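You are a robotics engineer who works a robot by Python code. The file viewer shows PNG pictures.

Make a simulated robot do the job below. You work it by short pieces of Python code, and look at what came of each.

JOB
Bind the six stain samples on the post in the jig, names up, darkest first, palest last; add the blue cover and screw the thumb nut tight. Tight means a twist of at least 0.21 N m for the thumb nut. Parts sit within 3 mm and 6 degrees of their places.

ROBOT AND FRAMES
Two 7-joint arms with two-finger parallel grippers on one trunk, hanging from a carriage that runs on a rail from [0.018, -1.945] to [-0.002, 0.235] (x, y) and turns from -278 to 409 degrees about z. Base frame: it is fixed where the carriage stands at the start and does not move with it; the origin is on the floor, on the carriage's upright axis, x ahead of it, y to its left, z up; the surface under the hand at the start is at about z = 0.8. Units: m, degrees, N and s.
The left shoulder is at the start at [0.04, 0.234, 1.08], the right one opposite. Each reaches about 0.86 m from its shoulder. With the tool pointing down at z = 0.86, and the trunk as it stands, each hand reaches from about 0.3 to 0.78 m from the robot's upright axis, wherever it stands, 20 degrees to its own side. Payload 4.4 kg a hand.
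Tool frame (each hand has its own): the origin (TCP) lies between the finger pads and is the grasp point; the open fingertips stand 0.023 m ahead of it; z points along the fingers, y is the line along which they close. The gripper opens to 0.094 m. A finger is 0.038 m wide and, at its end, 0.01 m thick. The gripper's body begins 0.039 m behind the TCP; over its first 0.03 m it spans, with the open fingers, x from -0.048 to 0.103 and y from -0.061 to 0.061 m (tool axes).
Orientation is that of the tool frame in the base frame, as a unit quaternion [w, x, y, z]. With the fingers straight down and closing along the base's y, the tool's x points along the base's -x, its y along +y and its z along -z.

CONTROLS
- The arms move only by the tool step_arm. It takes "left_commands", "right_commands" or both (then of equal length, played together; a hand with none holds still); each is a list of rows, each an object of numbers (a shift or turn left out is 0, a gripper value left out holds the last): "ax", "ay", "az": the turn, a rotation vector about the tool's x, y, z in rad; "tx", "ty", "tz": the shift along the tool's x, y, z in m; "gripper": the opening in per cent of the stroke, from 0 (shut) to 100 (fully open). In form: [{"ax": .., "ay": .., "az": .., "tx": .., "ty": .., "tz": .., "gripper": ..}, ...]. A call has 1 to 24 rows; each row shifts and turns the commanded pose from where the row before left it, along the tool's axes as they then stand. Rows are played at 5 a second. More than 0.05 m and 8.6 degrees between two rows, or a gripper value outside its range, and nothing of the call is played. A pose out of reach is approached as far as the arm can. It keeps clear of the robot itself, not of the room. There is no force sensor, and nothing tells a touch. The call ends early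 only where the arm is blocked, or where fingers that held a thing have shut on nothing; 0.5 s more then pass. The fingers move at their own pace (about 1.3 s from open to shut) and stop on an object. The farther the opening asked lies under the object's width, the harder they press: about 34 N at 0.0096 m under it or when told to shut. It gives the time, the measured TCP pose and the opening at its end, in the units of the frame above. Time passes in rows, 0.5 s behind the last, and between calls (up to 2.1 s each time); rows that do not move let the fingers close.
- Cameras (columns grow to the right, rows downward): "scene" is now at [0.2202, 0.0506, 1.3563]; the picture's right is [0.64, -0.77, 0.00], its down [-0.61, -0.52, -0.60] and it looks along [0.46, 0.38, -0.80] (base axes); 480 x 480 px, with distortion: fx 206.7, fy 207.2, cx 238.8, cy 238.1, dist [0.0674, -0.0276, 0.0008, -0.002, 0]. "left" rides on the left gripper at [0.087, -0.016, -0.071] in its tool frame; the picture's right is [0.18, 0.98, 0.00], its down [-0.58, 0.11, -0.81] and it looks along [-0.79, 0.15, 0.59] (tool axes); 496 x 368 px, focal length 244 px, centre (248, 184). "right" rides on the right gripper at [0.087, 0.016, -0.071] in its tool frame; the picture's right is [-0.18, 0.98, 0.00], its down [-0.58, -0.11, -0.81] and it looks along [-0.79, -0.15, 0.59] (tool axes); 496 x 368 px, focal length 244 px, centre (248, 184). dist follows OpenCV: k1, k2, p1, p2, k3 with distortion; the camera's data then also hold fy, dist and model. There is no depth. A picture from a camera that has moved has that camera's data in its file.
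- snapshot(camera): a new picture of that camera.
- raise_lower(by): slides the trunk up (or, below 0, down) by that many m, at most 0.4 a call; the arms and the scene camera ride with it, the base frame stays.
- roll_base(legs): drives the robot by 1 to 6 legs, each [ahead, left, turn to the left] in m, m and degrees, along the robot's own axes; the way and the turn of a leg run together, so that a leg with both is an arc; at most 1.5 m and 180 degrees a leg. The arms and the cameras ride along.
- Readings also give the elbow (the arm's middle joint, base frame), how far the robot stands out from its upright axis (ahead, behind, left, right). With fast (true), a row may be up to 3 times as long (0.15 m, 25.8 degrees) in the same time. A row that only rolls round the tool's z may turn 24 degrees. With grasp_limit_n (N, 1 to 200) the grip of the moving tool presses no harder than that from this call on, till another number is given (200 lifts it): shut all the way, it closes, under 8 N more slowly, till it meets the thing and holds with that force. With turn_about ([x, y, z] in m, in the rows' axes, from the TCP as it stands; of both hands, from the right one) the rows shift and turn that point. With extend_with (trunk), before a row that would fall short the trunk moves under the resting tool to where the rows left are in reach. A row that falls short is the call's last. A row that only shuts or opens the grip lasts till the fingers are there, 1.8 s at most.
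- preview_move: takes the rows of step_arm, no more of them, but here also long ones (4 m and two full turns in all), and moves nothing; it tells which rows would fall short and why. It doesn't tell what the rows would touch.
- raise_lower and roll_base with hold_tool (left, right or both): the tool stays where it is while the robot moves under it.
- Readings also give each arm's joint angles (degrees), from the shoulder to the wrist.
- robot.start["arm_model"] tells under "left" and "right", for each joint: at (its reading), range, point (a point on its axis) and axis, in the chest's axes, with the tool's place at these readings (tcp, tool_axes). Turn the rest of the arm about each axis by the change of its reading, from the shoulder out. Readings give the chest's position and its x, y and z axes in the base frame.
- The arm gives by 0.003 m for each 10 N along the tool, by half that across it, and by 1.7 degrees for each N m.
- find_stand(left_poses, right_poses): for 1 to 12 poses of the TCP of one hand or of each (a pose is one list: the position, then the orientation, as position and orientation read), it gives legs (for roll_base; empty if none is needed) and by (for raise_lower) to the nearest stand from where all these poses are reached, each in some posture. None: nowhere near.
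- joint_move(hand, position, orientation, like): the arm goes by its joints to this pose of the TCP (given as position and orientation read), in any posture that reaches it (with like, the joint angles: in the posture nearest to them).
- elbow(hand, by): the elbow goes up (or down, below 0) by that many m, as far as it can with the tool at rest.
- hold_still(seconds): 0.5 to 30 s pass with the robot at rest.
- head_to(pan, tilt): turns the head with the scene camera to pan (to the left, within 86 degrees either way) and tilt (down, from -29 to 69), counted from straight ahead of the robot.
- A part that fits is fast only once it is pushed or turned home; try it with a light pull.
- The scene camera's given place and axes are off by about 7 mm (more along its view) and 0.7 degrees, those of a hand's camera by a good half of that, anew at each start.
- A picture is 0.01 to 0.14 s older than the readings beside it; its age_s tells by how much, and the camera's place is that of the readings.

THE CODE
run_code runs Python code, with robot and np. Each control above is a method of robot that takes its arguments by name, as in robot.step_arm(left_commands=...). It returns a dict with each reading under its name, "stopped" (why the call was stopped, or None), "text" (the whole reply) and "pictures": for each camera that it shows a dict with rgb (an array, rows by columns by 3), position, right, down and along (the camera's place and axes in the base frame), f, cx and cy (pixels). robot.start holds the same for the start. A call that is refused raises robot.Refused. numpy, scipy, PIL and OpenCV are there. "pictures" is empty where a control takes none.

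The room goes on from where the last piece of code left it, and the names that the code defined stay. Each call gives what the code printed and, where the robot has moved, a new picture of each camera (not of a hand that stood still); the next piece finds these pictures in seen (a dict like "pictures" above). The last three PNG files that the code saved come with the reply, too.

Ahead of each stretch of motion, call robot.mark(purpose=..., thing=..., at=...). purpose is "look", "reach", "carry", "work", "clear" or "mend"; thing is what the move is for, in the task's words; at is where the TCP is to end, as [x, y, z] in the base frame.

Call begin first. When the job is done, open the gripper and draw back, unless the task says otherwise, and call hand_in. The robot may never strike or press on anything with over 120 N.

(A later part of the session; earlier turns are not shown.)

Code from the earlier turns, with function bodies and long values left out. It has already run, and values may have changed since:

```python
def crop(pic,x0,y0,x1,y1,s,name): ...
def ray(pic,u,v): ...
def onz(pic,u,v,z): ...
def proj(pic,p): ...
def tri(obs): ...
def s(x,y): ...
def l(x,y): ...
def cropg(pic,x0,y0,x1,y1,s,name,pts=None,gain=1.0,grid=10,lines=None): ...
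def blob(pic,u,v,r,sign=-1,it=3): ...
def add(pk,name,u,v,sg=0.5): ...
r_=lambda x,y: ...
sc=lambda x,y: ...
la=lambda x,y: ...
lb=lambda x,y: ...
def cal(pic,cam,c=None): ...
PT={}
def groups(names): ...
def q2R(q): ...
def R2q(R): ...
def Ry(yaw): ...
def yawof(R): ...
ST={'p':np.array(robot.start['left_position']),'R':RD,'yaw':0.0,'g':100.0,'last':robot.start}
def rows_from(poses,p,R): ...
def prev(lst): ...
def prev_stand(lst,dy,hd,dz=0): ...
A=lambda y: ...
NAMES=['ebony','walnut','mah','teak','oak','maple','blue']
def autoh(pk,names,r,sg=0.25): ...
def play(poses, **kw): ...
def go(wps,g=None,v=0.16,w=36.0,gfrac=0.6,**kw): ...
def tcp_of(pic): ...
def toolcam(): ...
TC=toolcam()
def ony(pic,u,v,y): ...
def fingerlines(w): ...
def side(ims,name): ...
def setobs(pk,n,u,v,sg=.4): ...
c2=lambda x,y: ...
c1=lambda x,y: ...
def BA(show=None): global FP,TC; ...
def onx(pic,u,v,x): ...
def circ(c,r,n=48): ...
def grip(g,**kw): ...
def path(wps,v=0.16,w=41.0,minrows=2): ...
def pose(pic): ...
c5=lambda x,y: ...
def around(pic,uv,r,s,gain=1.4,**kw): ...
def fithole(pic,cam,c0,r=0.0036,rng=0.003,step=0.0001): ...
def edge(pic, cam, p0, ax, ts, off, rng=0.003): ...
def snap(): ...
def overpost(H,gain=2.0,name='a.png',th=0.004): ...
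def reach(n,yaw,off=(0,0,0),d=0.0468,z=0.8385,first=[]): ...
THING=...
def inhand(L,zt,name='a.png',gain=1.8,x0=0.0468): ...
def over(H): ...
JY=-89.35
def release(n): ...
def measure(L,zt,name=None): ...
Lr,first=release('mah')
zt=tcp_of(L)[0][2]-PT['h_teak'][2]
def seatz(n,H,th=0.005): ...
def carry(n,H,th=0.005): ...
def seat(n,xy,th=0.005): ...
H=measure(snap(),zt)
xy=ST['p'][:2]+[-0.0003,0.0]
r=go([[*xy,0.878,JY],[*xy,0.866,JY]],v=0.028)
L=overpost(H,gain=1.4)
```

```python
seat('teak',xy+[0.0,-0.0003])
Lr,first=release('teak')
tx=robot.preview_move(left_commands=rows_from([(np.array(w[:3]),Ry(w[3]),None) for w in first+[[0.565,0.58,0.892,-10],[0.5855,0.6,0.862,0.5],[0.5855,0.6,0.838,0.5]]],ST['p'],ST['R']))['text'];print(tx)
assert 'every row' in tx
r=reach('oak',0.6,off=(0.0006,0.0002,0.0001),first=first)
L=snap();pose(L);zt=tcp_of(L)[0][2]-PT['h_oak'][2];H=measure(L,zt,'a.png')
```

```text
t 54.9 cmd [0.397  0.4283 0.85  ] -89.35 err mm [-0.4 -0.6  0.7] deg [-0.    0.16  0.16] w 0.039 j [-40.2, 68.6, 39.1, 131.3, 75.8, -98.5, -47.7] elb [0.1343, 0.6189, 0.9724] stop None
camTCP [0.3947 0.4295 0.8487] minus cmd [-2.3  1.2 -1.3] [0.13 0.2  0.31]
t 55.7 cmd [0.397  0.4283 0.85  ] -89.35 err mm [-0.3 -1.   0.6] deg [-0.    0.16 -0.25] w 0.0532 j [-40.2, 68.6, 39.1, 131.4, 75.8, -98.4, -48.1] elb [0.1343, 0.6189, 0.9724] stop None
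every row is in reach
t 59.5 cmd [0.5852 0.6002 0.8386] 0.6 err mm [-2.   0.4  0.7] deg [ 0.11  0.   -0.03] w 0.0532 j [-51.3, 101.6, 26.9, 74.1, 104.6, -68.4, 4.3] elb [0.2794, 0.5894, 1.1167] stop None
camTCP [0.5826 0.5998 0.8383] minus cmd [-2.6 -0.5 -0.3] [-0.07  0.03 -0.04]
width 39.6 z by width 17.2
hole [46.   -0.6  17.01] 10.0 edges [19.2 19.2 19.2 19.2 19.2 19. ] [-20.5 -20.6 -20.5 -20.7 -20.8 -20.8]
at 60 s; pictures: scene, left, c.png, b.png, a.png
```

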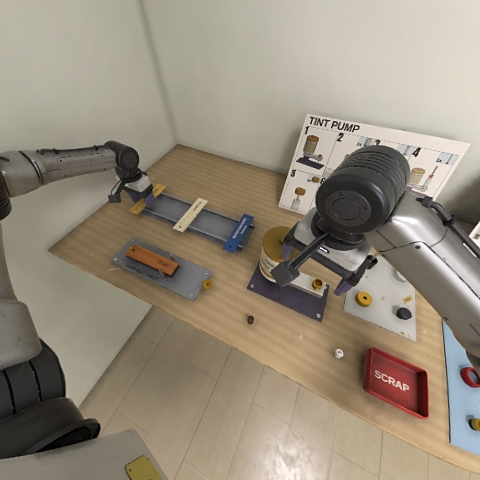

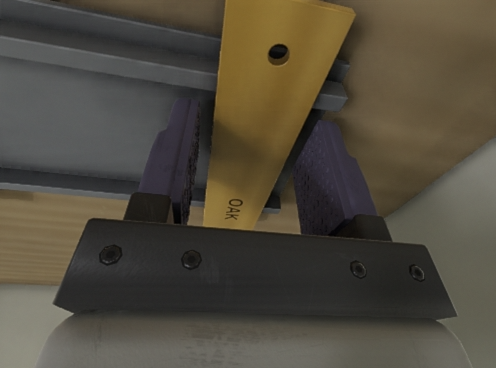

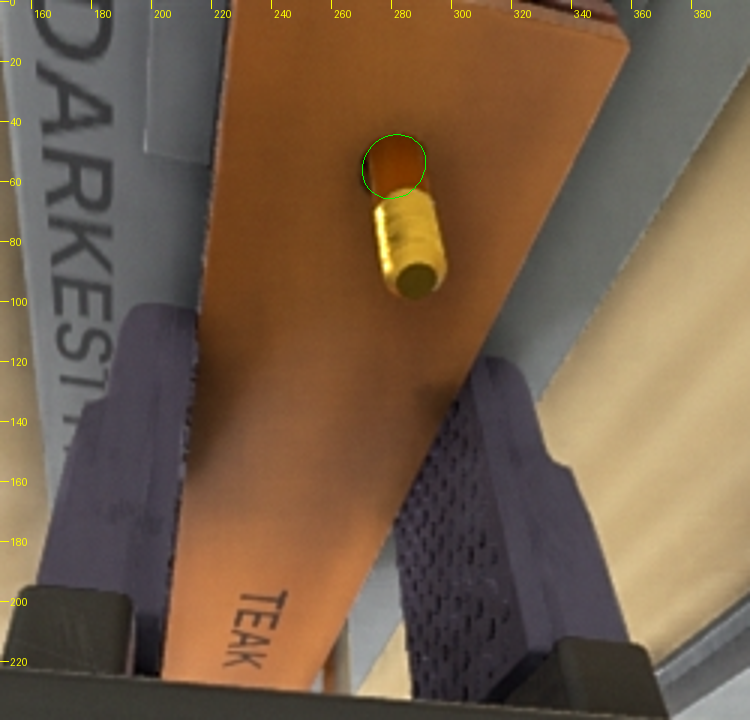

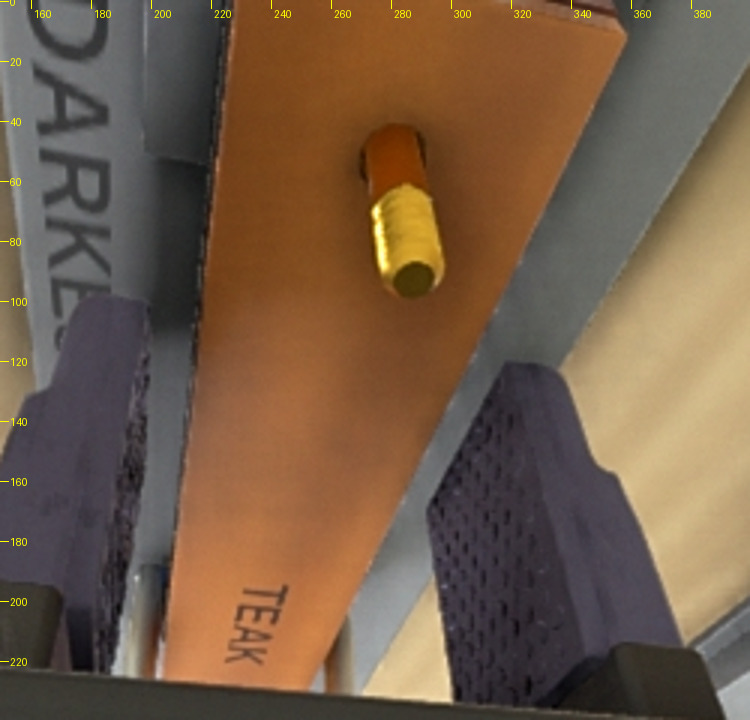

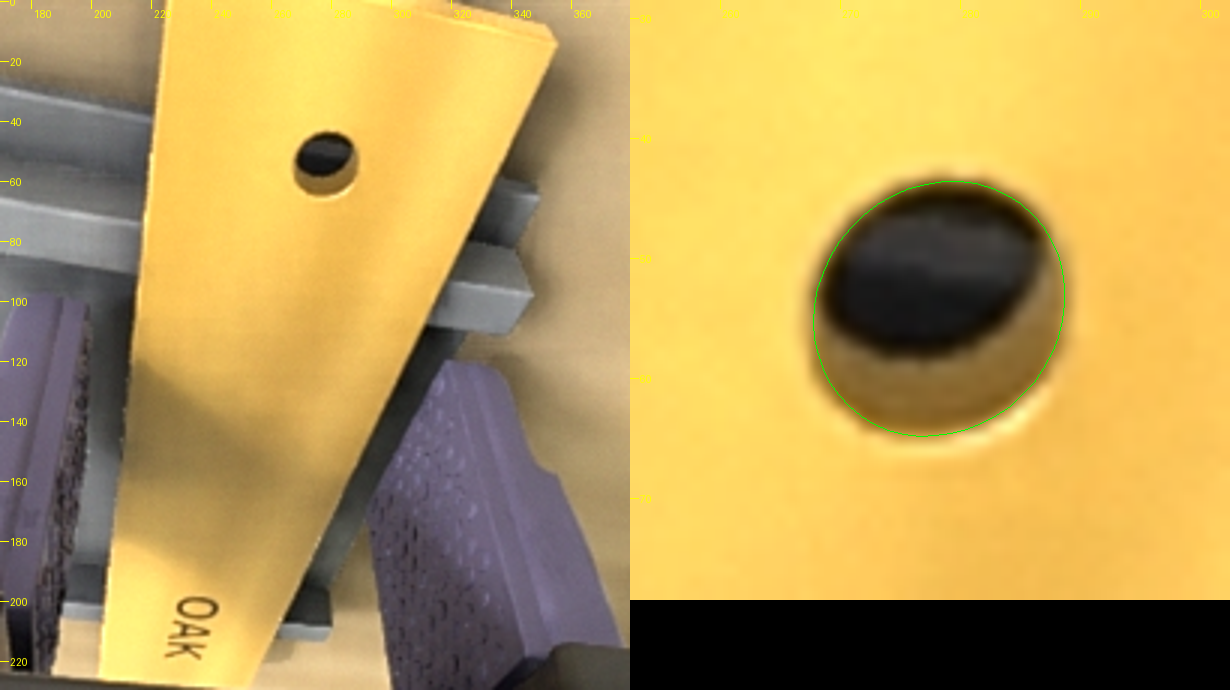

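```python
PC=np.array([0.3967,0.4750])
r=grip(0,grasp_limit_n=20)
assert 0.034<r['left_grip_width']<0.043
H=measure(snap(),zt)
r=carry('oak',H)
H=measure(snap(),zt);L=overpost(H,gain=1.4)
```

```text
t 60.7 cmd [0.5852 0.6002 0.8386] 0.6 err mm [-2.   0.5  0.7] deg [ 0.12 -0.11 -0.03] w 0.0388 j [-51.2, 101.6, 26.9, 74.1, 104.6, -68.4, 4.3] elb [0.2794, 0.5894, 1.1167] stop None
width 39.7 z by width 17.0
hole [45.9 -0.1 16.9] 9.7 edges [19.7 19.7 19.7 19.7 19.7 19.4] [-19.9 -20.  -20.1 -19.9 -19.8 -20.2]
t 64.4 cmd [0.3972 0.4291 0.8805] -89.35 err mm [ 0.5 -0.6  1.6] deg [ 0.24 -0.08 -0.16] w 0.0388 j [-41.7, 70.5, 45.2, 132.1, 80.1, -101.1, -47.0] elb [0.1408, 0.6253, 0.987] stop None
width 39.5 z by width 17.4
hole [45.7   0.   17.12] 8.2 edges [19.9 19.4 19.6 21.2 19.1 18.9] [-20.5 -20.1 -20.1 -19.7 -19.8 -19.9]
camTCP [0.3973 0.4279 0.8814] minus cmd [ 0.1 -1.2  0.9] [ 0.29 -0.15 -0.22]
post - hole in tool mm [ 1.09 -1.21  8.4 ]
at 64 s; pictures: scene, left, a.png
```

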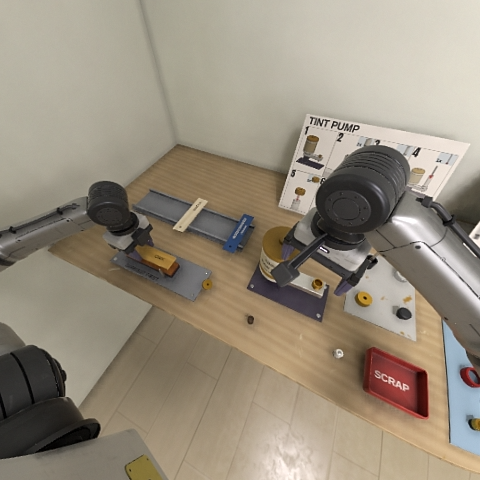

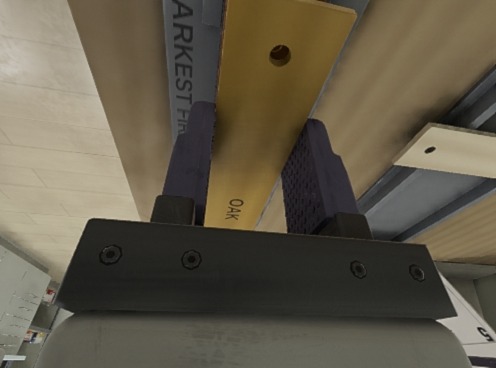

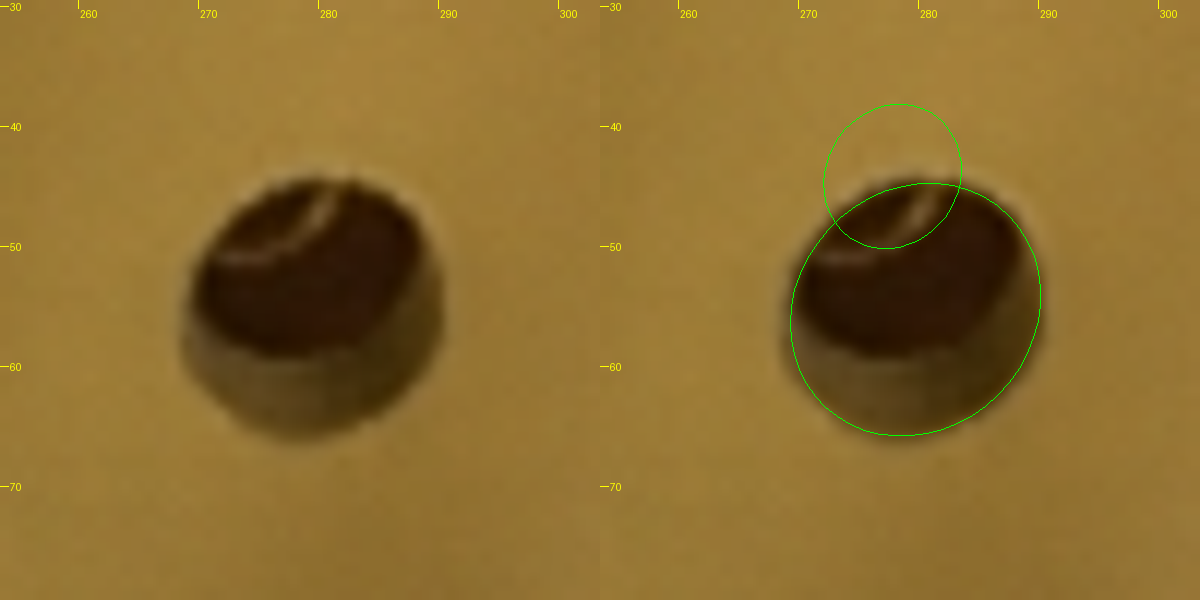

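```python
xy=ST['p'][:2]+[-0.0007,0.0]
r=go([[*xy,0.8793,JY],[*xy,0.868,JY]],v=0.025)
L=overpost(H,gain=1.3)
```

```text
t 65.8 cmd [0.3965 0.4291 0.868 ] -89.35 err mm [-0.8 -0.7  0.8] deg [ 0.24 -0.08 -0.  ] w 0.0388 j [-42.2, 69.9, 43.4, 132.1, 78.3, -99.5, -47.1] elb [0.1356, 0.6204, 0.9847] stop None
camTCP [0.3945 0.428  0.8693] minus cmd [-2.  -1.1  1.3] [ 0.24 -0.07  0.01]
post - hole in tool mm [ 1.03  1.88 -3.78]
at 66 s; pictures: scene, left, a.png
```

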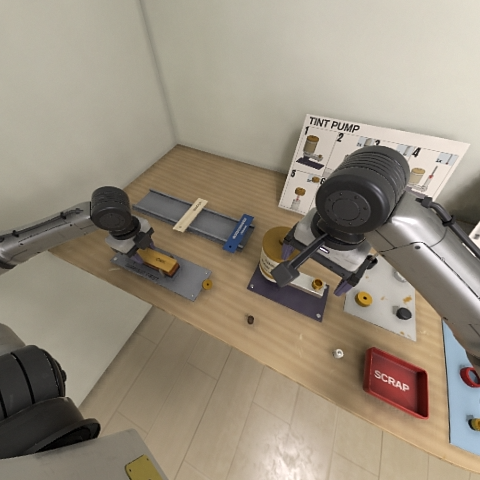

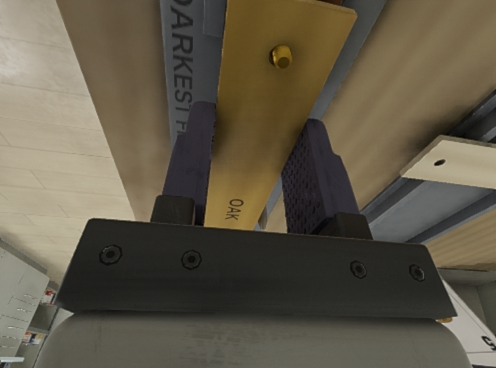

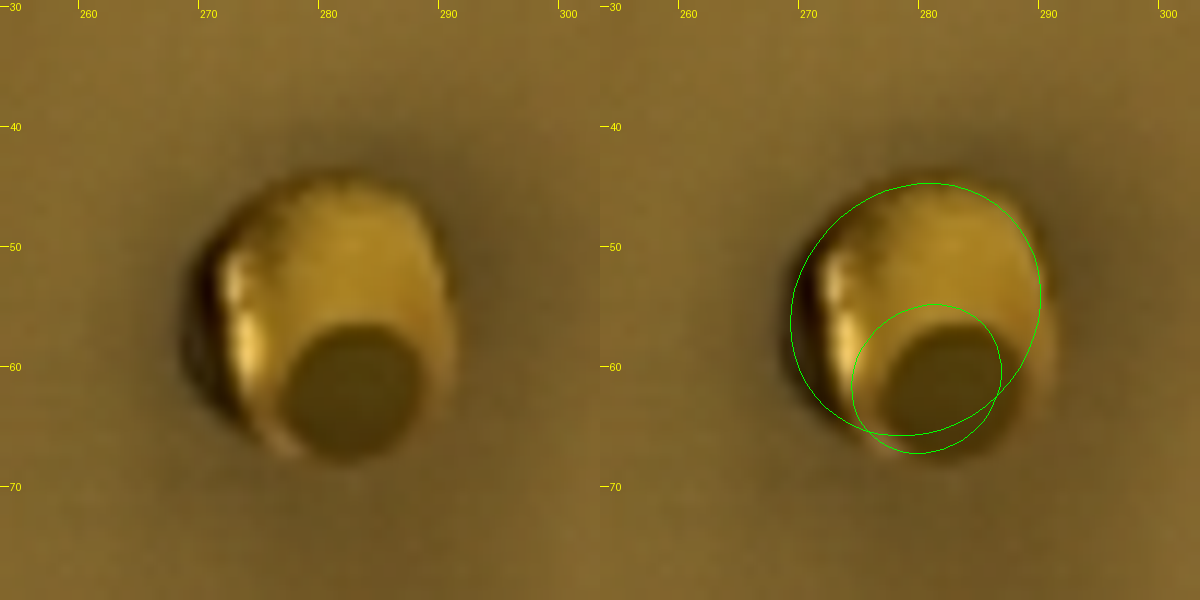

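```python
seat('oak',xy+[0.0005,-0.0001])
Lr,first=release('oak')
r=reach('maple',0.6,off=(0.0008,0.0006,0.0),first=first)
L=snap();pose(L);zt=tcp_of(L)[0][2]-PT['h_maple'][2];H=measure(L,zt,'a.png')
```

```text
t 66.9 cmd [0.397  0.429  0.8551] -89.35 err mm [-0.4 -0.8  1.8] deg [ 0.24 -0.08 -0.  ] w 0.0388 j [-42.6, 69.8, 41.4, 131.6, 76.7, -97.7, -47.4] elb [0.1347, 0.6209, 0.9824] stop None
camTCP [0.3969 0.4278 0.8571] minus cmd [-0.1 -1.2  2. ] [ 0.34 -0.11  0.04]
t 67.7 cmd [0.397  0.429  0.8551] -89.35 err mm [-0.4 -0.8  1.8] deg [ 0.24 -0.08 -0.  ] w 0.053 j [-42.6, 69.8, 41.4, 131.6, 76.7, -97.7, -47.4] elb [0.1347, 0.6209, 0.9824] stop None
t 71.4 cmd [0.5874 0.4122 0.8385] 0.6 err mm [-0.3 -0.4  1.8] deg [-0.    0.23  0.2 ] w 0.053 j [-54.1, 114.1, 28.1, 95.6, 102.7, -61.2, 34.5] elb [0.33, 0.5465, 1.1516] stop None
camTCP [0.5872 0.4117 0.8385] minus cmd [-0.1 -0.5 -0. ] [0.03 0.15 0.36]
width 39.8 z by width 17.0
hole [47.8  -1.8  17.01] 11.6 edges [18.1 18.  17.9 17.6 17.5 17.3] [-21.5 -21.6 -21.6 -22.4 -22.3 -22.3]
at 71 s; pictures: scene, left, c.png, b.png, a.png
```

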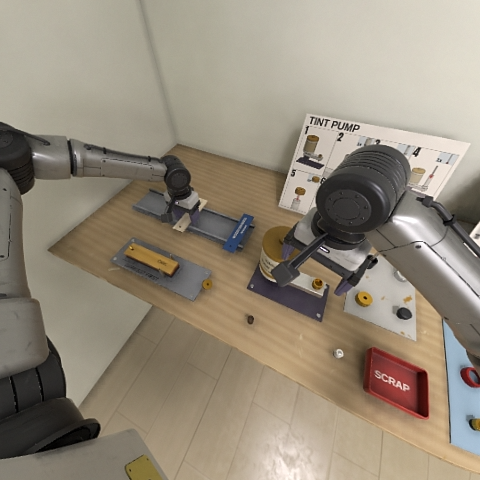

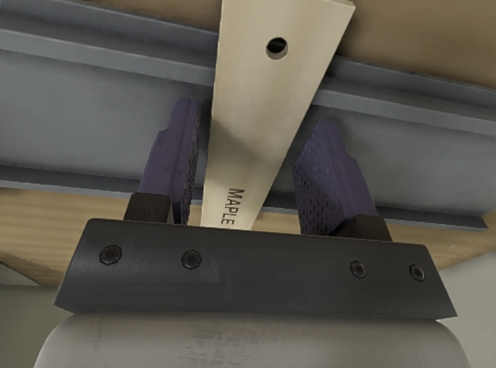

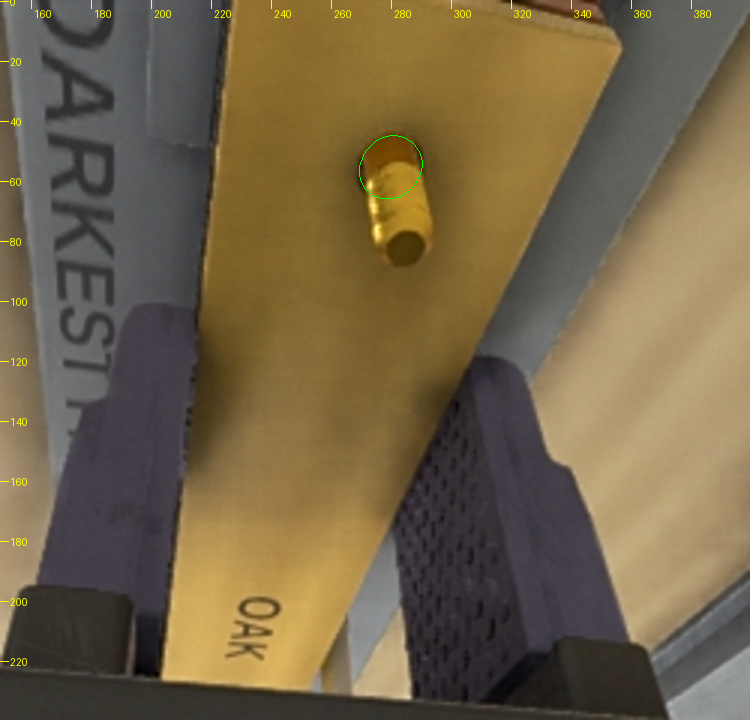

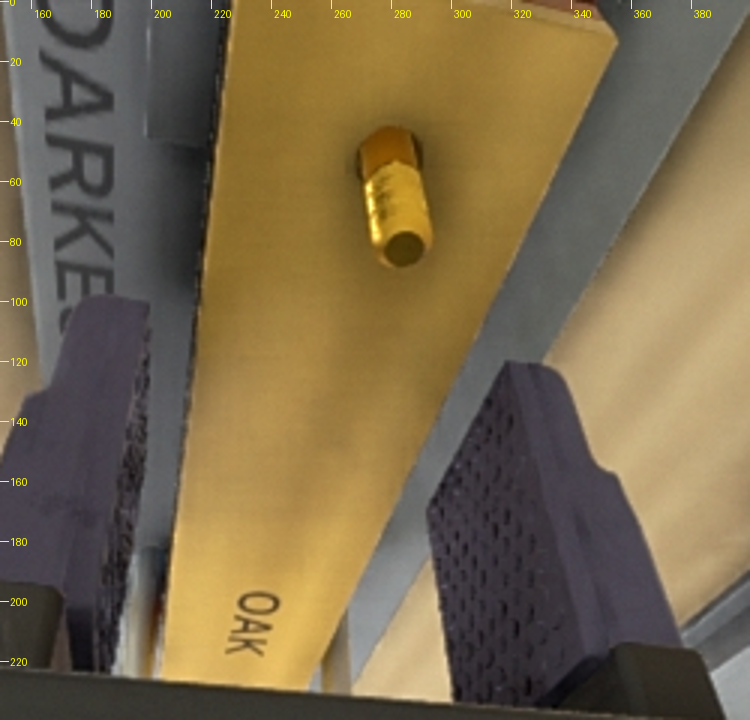

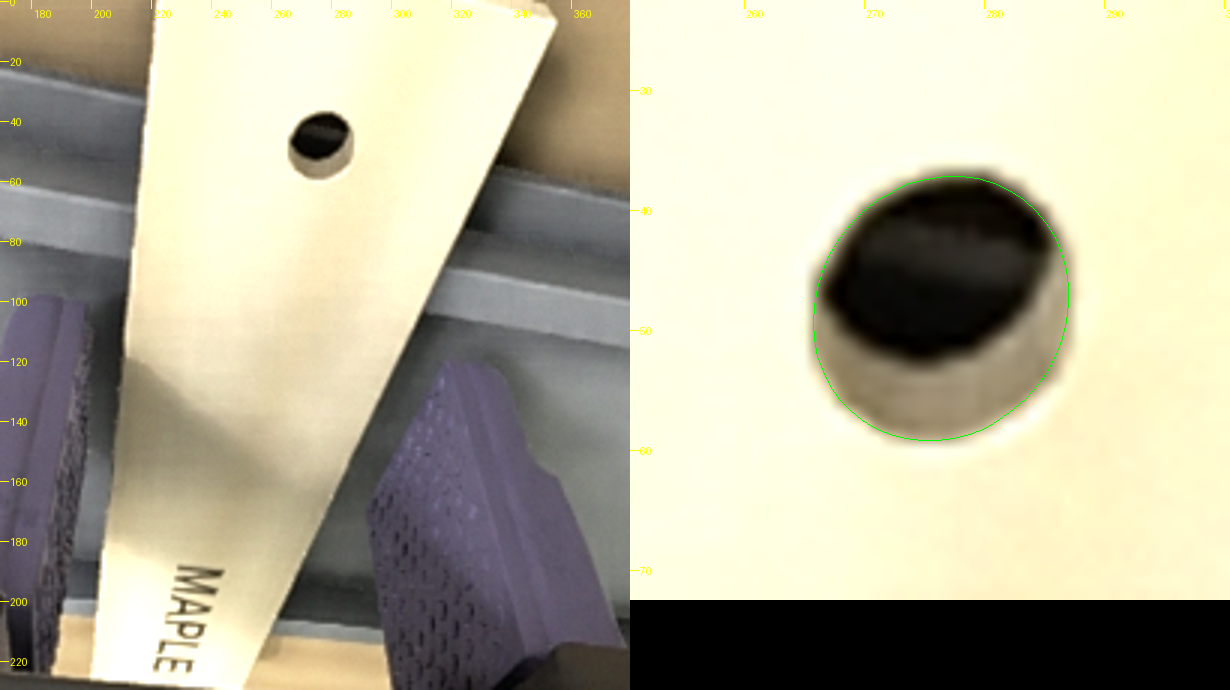

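```python
PC=np.array([0.3966,0.4750])
r=grip(0,grasp_limit_n=20)
assert 0.034<r['left_grip_width']<0.043
H=measure(snap(),zt)
r=carry('maple',H)
H=measure(snap(),zt);L=overpost(H,gain=1.2)
```

```text
t 72.7 cmd [0.5874 0.4122 0.8385] 0.6 err mm [-0.2 -0.7  1.6] deg [-0.    0.23  0.2 ] w 0.0389 j [-54.2, 114.1, 28.1, 95.6, 102.7, -61.2, 34.5] elb [0.33, 0.5465, 1.1516] stop None
width 39.5 z by width 17.7
hole [47.9  -0.2  17.33] 11.6 edges [19.6 19.6 19.6 19.8 19.8 19.7] [-20.1 -20.  -20.1 -19.7 -19.8 -19.9]
t 76.4 cmd [0.3972 0.4271 0.8809] -89.35 err mm [1.5 0.5 0.3] deg [-0.16 -0.16 -0.  ] w 0.0389 j [-37.6, 69.1, 42.6, 132.1, 79.7, -103.0, -47.0] elb [0.1443, 0.6186, 0.9756] stop None
width 39.7 z by width 17.2
hole [48.   -0.2  17.11] 9.3 edges [19.5 19.5 19.9 19.5 19.6 19.4] [-20.5 -19.9 -20.1 -19.7 -19.8 -19.9]
camTCP [0.3967 0.4278 0.8816] minus cmd [-0.5  0.7  0.7] [-0.07 -0.02  0.17]
post - hole in tool mm [-0.92 -0.06  8.32]
at 76 s; pictures: scene, left, a.png
```

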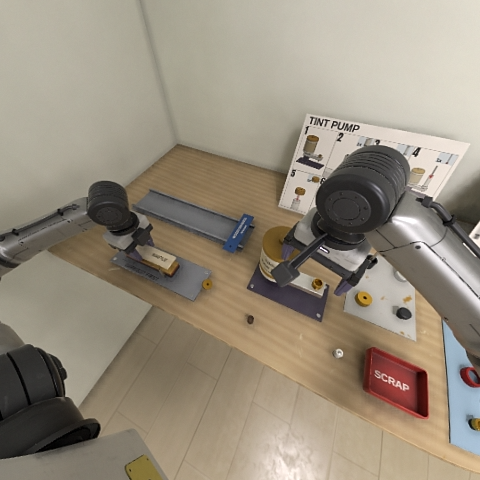

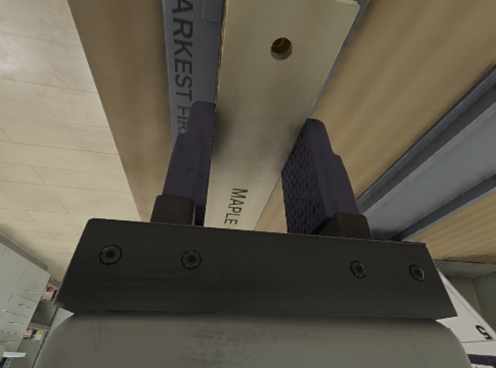

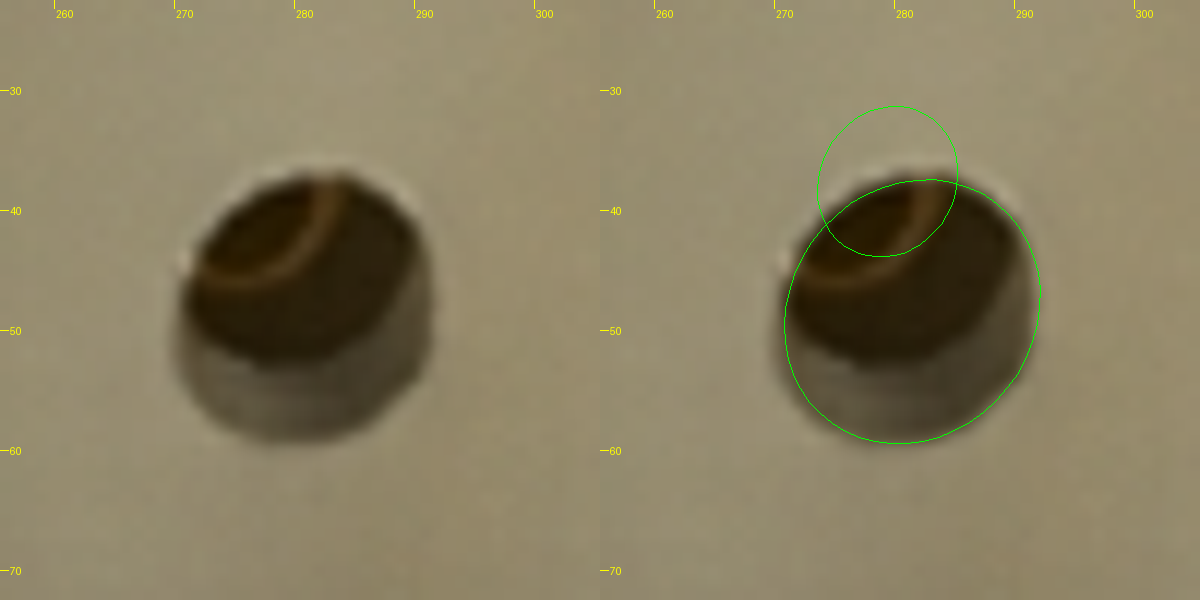

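```python
xy=ST['p'][:2]+[-0.0005,-0.0003]
r=go([[*xy,0.8797,JY],[*xy,0.869,JY]],v=0.025)
L=overpost(H,gain=1.2)
```

```text
t 77.7 cmd [0.3967 0.4268 0.869 ] -89.35 err mm [-0.8  0.3  1.6] deg [-0.32 -0.   -0.08] w 0.0389 j [-38.1, 68.6, 41.1, 132.0, 78.2, -101.6, -47.4] elb [0.1393, 0.618, 0.9721] stop None
camTCP [0.3975 0.4266 0.8706] minus cmd [ 0.8 -0.2  1.6] [-0.24 -0.03 -0.02]
post - hole in tool mm [ 0.28 -1.02 -2.86]
at 78 s; pictures: scene, left, a.png
```

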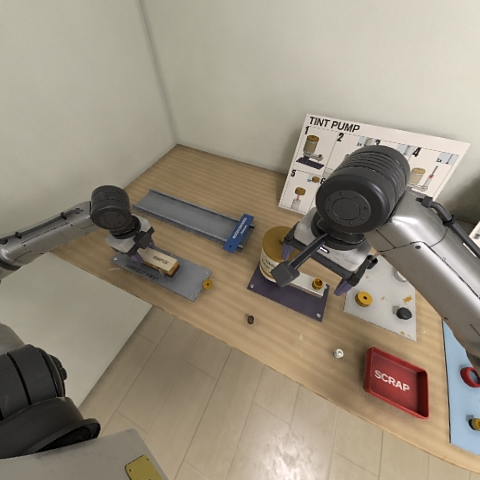

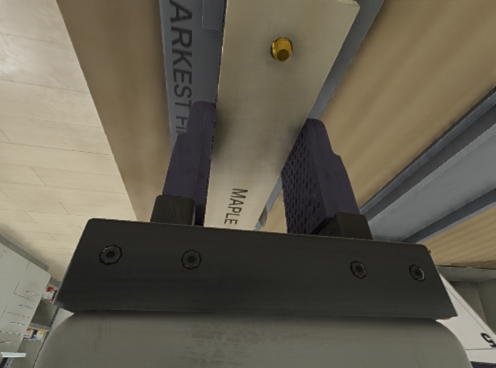

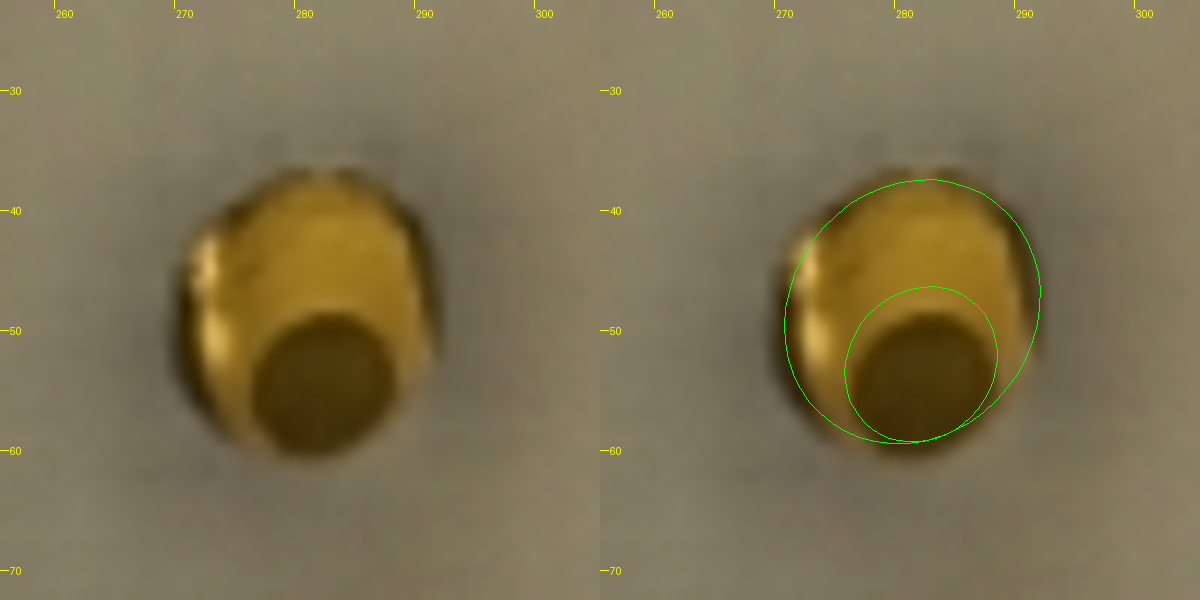

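```python
seat('maple',xy+[0.0001,0.0])
Lr,first=release('maple')
first[0][2]=0.88
tx=robot.preview_move(left_commands=rows_from([(np.array(w[:3]),Ry(w[3]),None) for w in first+[[0.57,0.25,0.892,-10],[0.589,0.223,0.862,0.5],[0.589,0.223,0.838,0.5]]],ST['p'],ST['R']))['text'];print(tx)
assert 'every row' in tx
r=reach('blue',0.7,off=(0.0,0.0003,-0.0008),first=first)
L=snap();pose(L);zt=tcp_of(L)[0][2]-PT['h_blue'][2];H=measure(L,zt,'a.png')
```

```text
t 78.6 cmd [0.3968 0.4268 0.8601] -89.35 err mm [-0.3 -0.1  1.5] deg [-0.24 -0.08  0.16] w 0.0389 j [-38.5, 68.2, 40.0, 131.9, 77.0, -100.6, -47.5] elb [0.1359, 0.6157, 0.9715] stop None
camTCP [0.3954 0.4266 0.8608] minus cmd [-1.4 -0.2  0.6] [-0.1  -0.01  0.19]
t 79.4 cmd [0.3968 0.4268 0.8601] -89.35 err mm [-0.4 -0.1  1.4] deg [-0.24 -0.08  0.16] w 0.0529 j [-38.5, 68.2, 40.0, 131.9, 77.0, -100.6, -47.5] elb [0.1359, 0.6157, 0.9715] stop None
every row is in reach
t 83.0 cmd [0.5887 0.2231 0.8377] 0.7 err mm [ 1.1 -1.   2.8] deg [ 0.23 -0.11 -0.01] w 0.0529 j [-63.6, 135.4, 37.3, 100.5, 104.9, -55.2, 58.1] elb [0.4186, 0.4336, 1.1813] stop None
camTCP [0.5899 0.2229 0.8391] minus cmd [ 1.2 -0.2  1.4] [ 0.27 -0.02  0.07]
width 39.5 z by width 19.7
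hole [47.   -1.1  19.34] 7.1 edges [18.7 18.6 18.4 18.4 18.3 17.8] [-21.  -21.1 -21.1 -21.3 -21.6 -21.4]
at 83 s; pictures: scene, left, c.png, b.png, a.png
```

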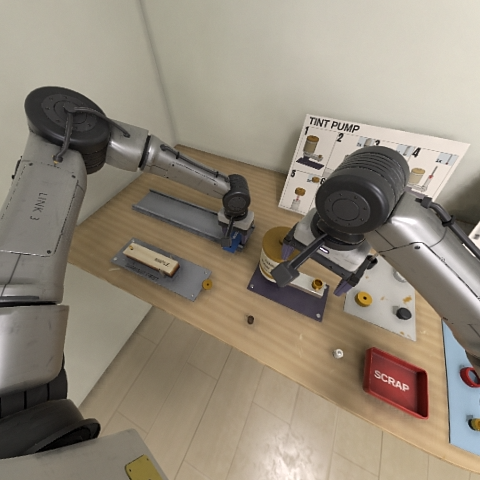

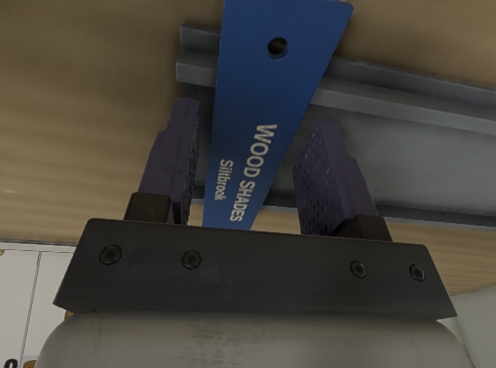

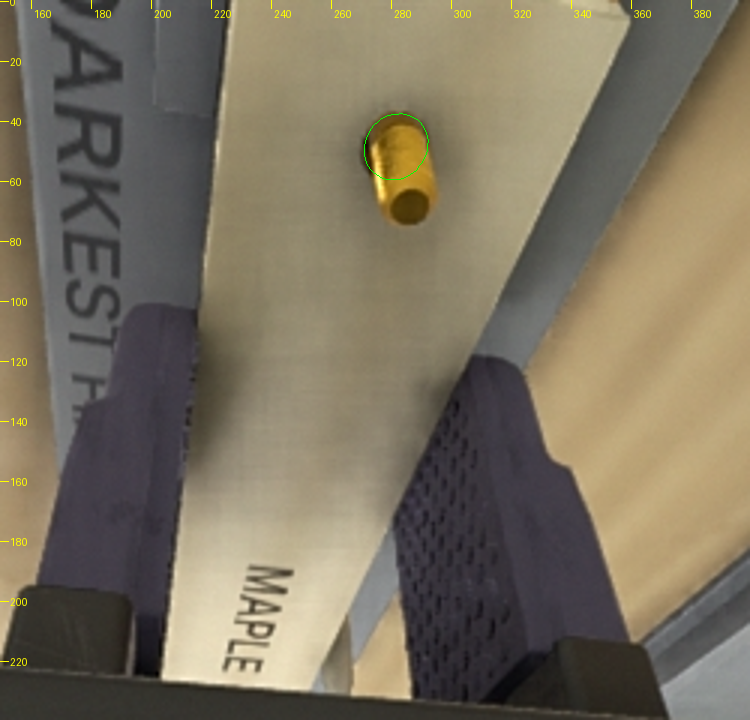

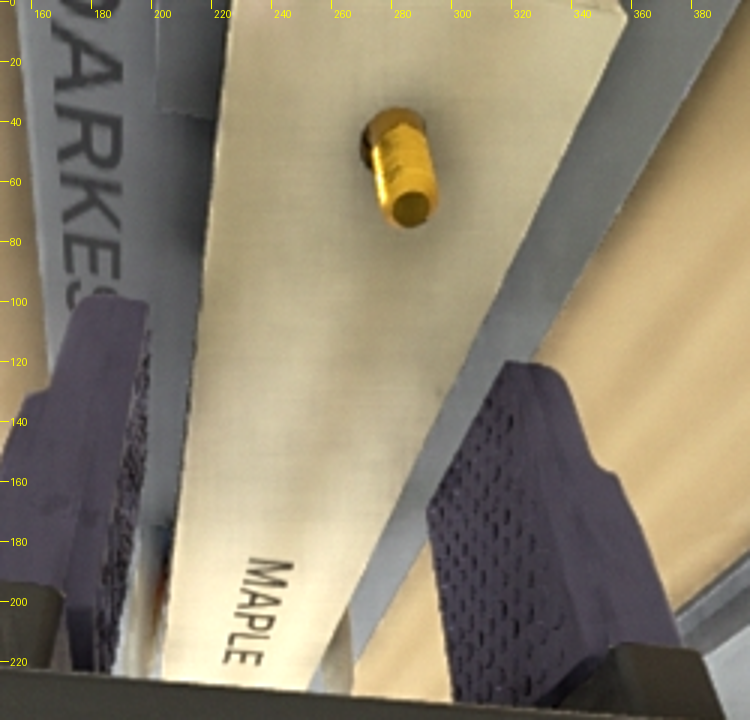

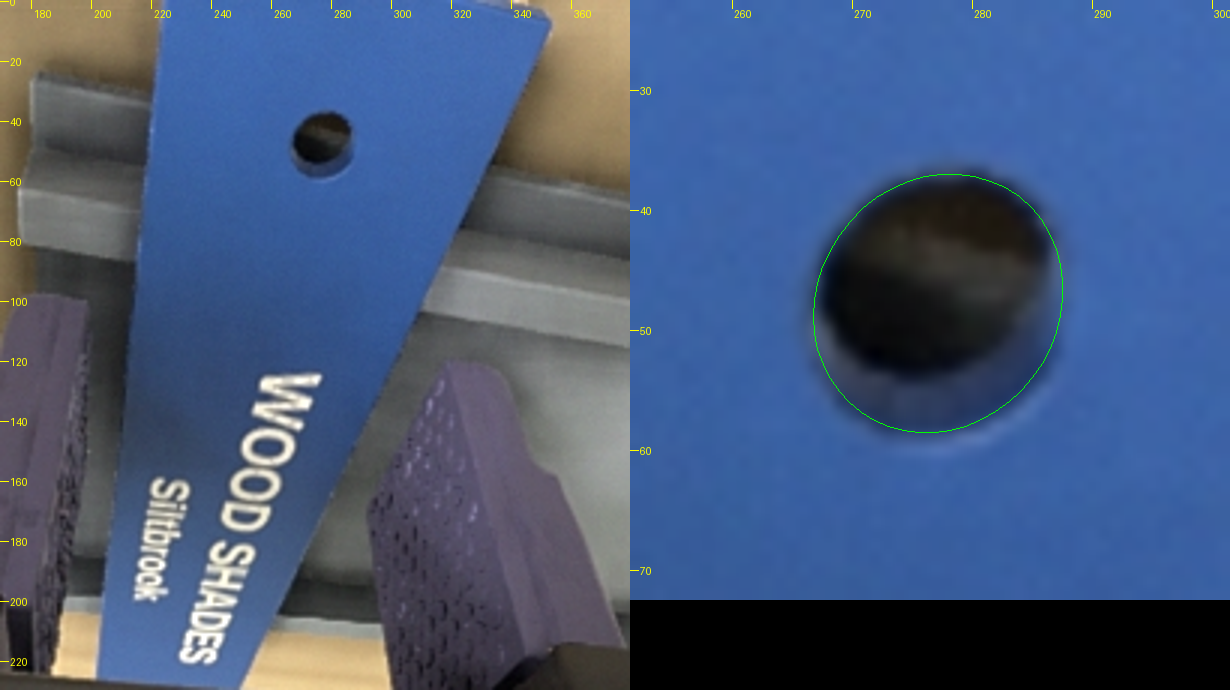

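```python
p=ST['p']+[0,-0.0007,-0.0015]
r=play([(*p,0.5,None),(*p,0.5,0)],grasp_limit_n=20)
assert 0.034<r['left_grip_width']<0.043
L=snap();pose(L);zt=0.018;H=measure(L,zt)
PC=np.array([0.3965,0.4749])
r=carry('blue',H,0.0035)
H=measure(snap(),zt);L=overpost(H,gain=1.6)
```

```text
t 84.5 cmd [0.5887 0.2224 0.8362] 0.5 err mm [-0.1 -0.6  2. ] deg [ 0.23 -0.23  0.19] w 0.039 j [-63.9, 135.5, 37.3, 100.4, 104.8, -55.0, 58.2] elb [0.4178, 0.4335, 1.1808] stop None
camTCP [0.5898 0.2214 0.8368] minus cmd [ 1.1 -1.   0.6] [ 0.14 -0.09  0.16]
width 40.0 z by width 17.6
hole [47.4   0.1  17.78] 7.1 edges [20.  20.  19.8 19.8 19.9 19.2] [-19.9 -20.  -20.  -19.6 -19.7 -19.6]
t 88.2 cmd [0.3969 0.4275 0.8799] -89.35 err mm [-1.8 -0.3  1.8] deg [ 0.08 -0.08 -0.08] w 0.039 j [-38.0, 68.9, 43.2, 132.5, 79.6, -103.4, -47.2] elb [0.1403, 0.6172, 0.9751] stop None
width 39.65 z by width 18.3
hole [47.1   0.4  18.16] 5.7 edges [20.1 20.  19.9 19.6 20.7 19.4] [-19.7 -19.7 -19.8 -19.6 -19.7 -19.7]
camTCP [0.3957 0.4278 0.8826] minus cmd [-1.2  0.3  2.7] [ 0.07 -0.01 -0.07]
post - hole in tool mm [-0.1   0.42  8.38]
at 88 s; pictures: scene, left, a.png
```

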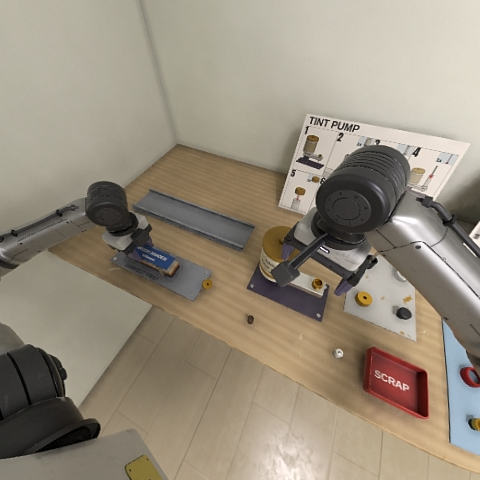

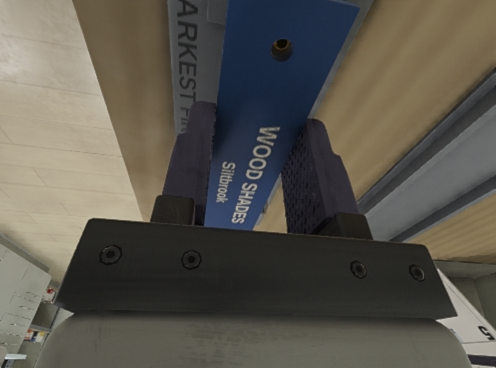

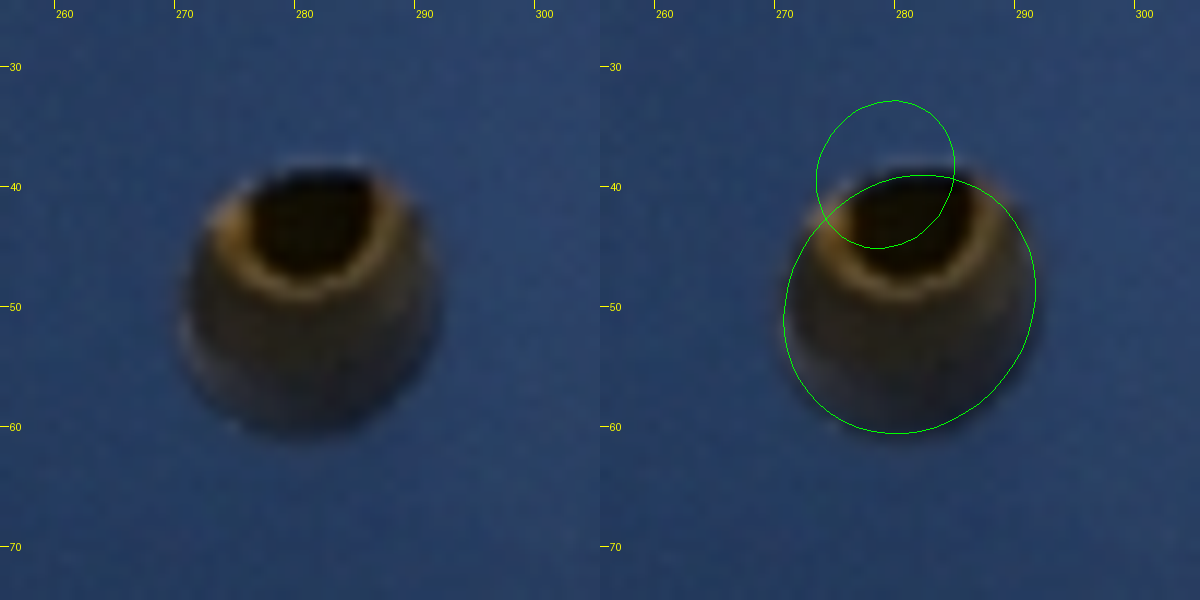

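```python
xy=ST['p'][:2]+[0.0003,-0.0001]
r=go([[*xy,0.8785,JY],[*xy,0.8648,JY]],v=0.025)
L=overpost(H,gain=1.6)
S=robot.snapshot(camera='scene')['pictures']['scene'];cropg(S,100,225,230,315,9,'b.png',gain=1.3)
```

```text
t 89.6 cmd [0.3972 0.4274 0.8648] -89.35 err mm [-0.  -0.4  1.4] deg [ 0.    0.   -0.16] w 0.039 j [-38.4, 68.9, 40.5, 131.9, 77.7, -101.1, -47.4] elb [0.1397, 0.6181, 0.9716] stop None
camTCP [0.3977 0.4274 0.8672] minus cmd [ 0.5 -0.   2.4] [ 0.17 -0.02 -0.13]
post - hole in tool mm [ 0.31 -1.65 -6.89]
at 90 s; pictures: scene, left, a.png, b.png
```

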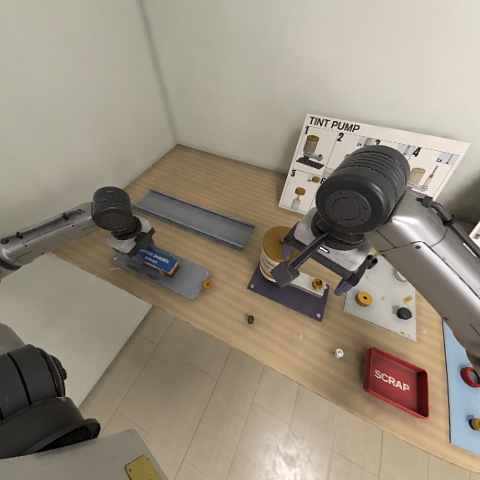

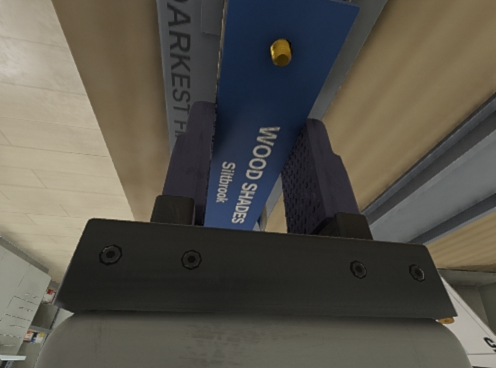

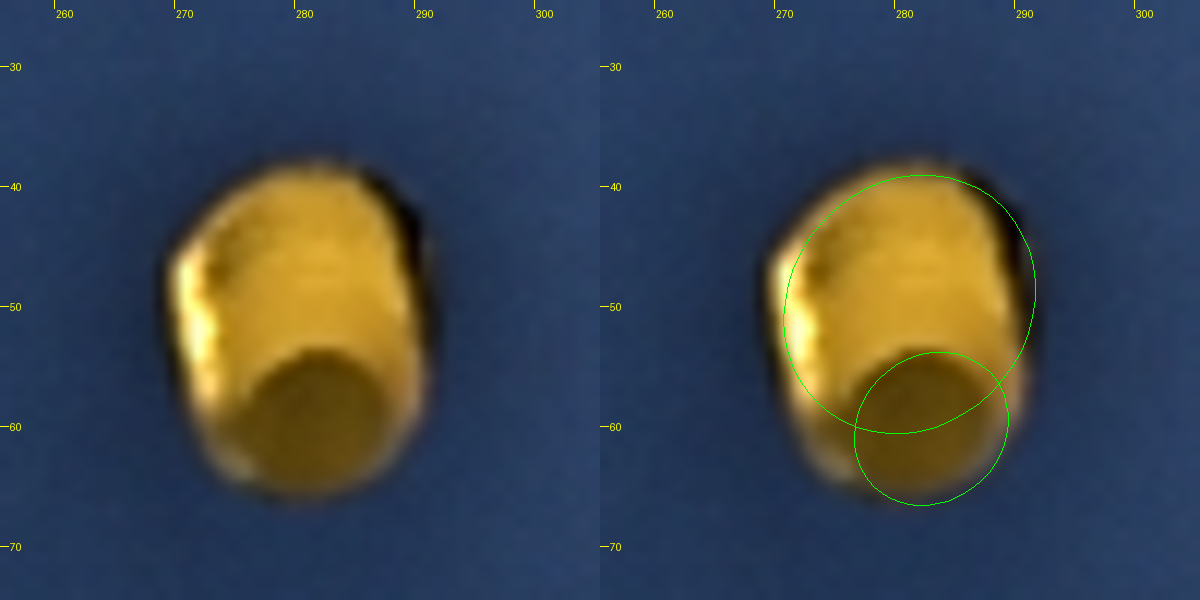

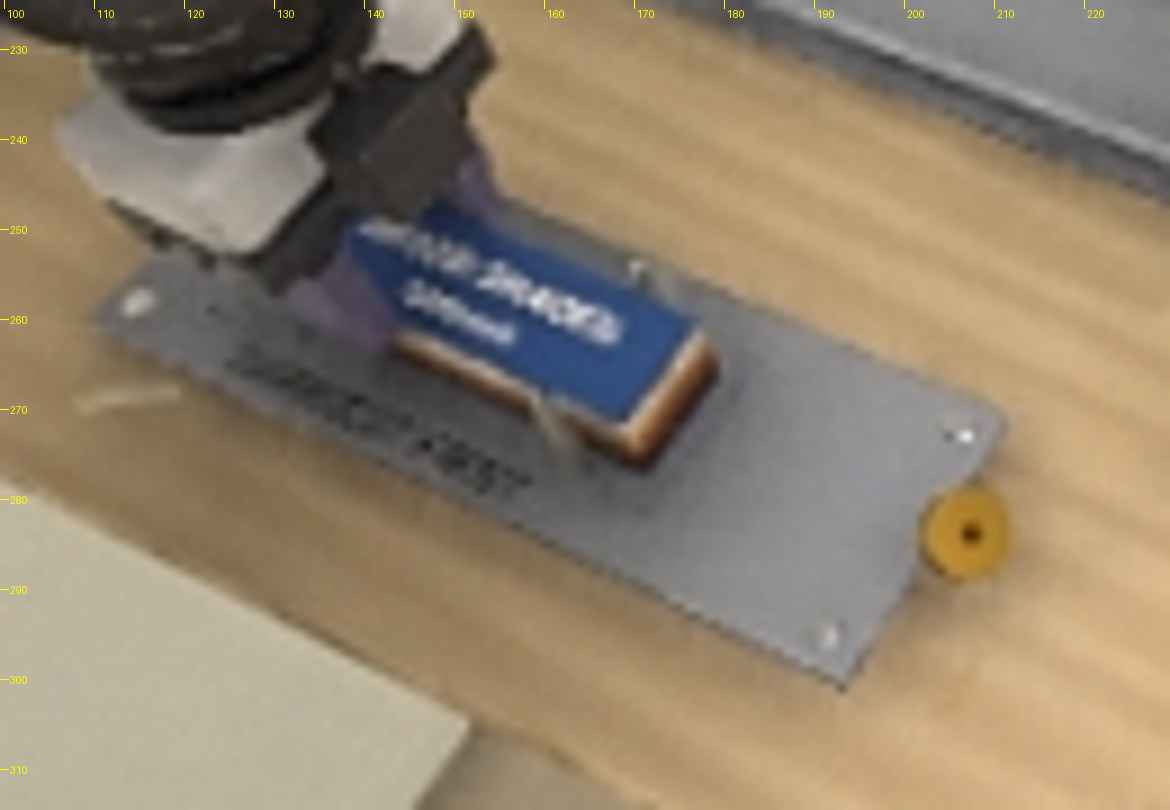

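```python
Lr,first=release('blue');Lcov=Lr
robot.mark(purpose="reach",thing="thumb nut",at=[0.403,0.222,0.833])
p=ST['p']
wp=[[p[0],p[1]-0.001,0.886,JY+0.5],[0.398,0.40,0.90,-78],[0.401,0.25,0.893,-10],[0.402,0.223,0.868,0]]
tx=robot.preview_move(left_commands=rows_from([(np.array(w[:3]),Ry(w[3]),None) for w in wp+[[0.403,0.222,0.832,0],[0.40,0.26,0.9,20],[0.396,0.475,0.9,120]]+[[0.396,0.475,0.875,a] for a in range(120,-201,-32)]],ST['p'],ST['R']))['text'];print(tx)
assert 'every row' in tx
r=go(wp,g=50,v=0.15,gfrac=1.0)
N1=snap();pose(N1);q=cal(N1,'left');uv=proj(q,PT['nut'])
around(N1,uv[0],45,11,gain=1.4,pts=uv).save('a.png')
```

```text
t 90.1 cmd [0.3972 0.4274 0.8648] -89.35 err mm [ 0.1 -0.4  1.3] deg [ 0.16  0.   -0.16] w 0.0528 j [-38.4, 68.8, 40.6, 132.0, 77.6, -101.2, -47.5] elb [0.1397, 0.6181, 0.9716] stop None
every row is in reach
t 93.5 cmd [0.402 0.223 0.868] -0.0 err mm [-0.7 -0.5  1.8] deg [ 0.23 -0.11  0.11] w 0.0471 j [-52.4, 123.5, 34.6, 138.9, 86.4, -60.8, 88.4] elb [0.3633, 0.5022, 1.1926] stop None
camTCP [0.4007 0.2237 0.8698] minus cmd [-1.3  0.7  1.8] [ 0.4  -0.05  0.03]
at 94 s; pictures: scene, left, b.png, a.png
```

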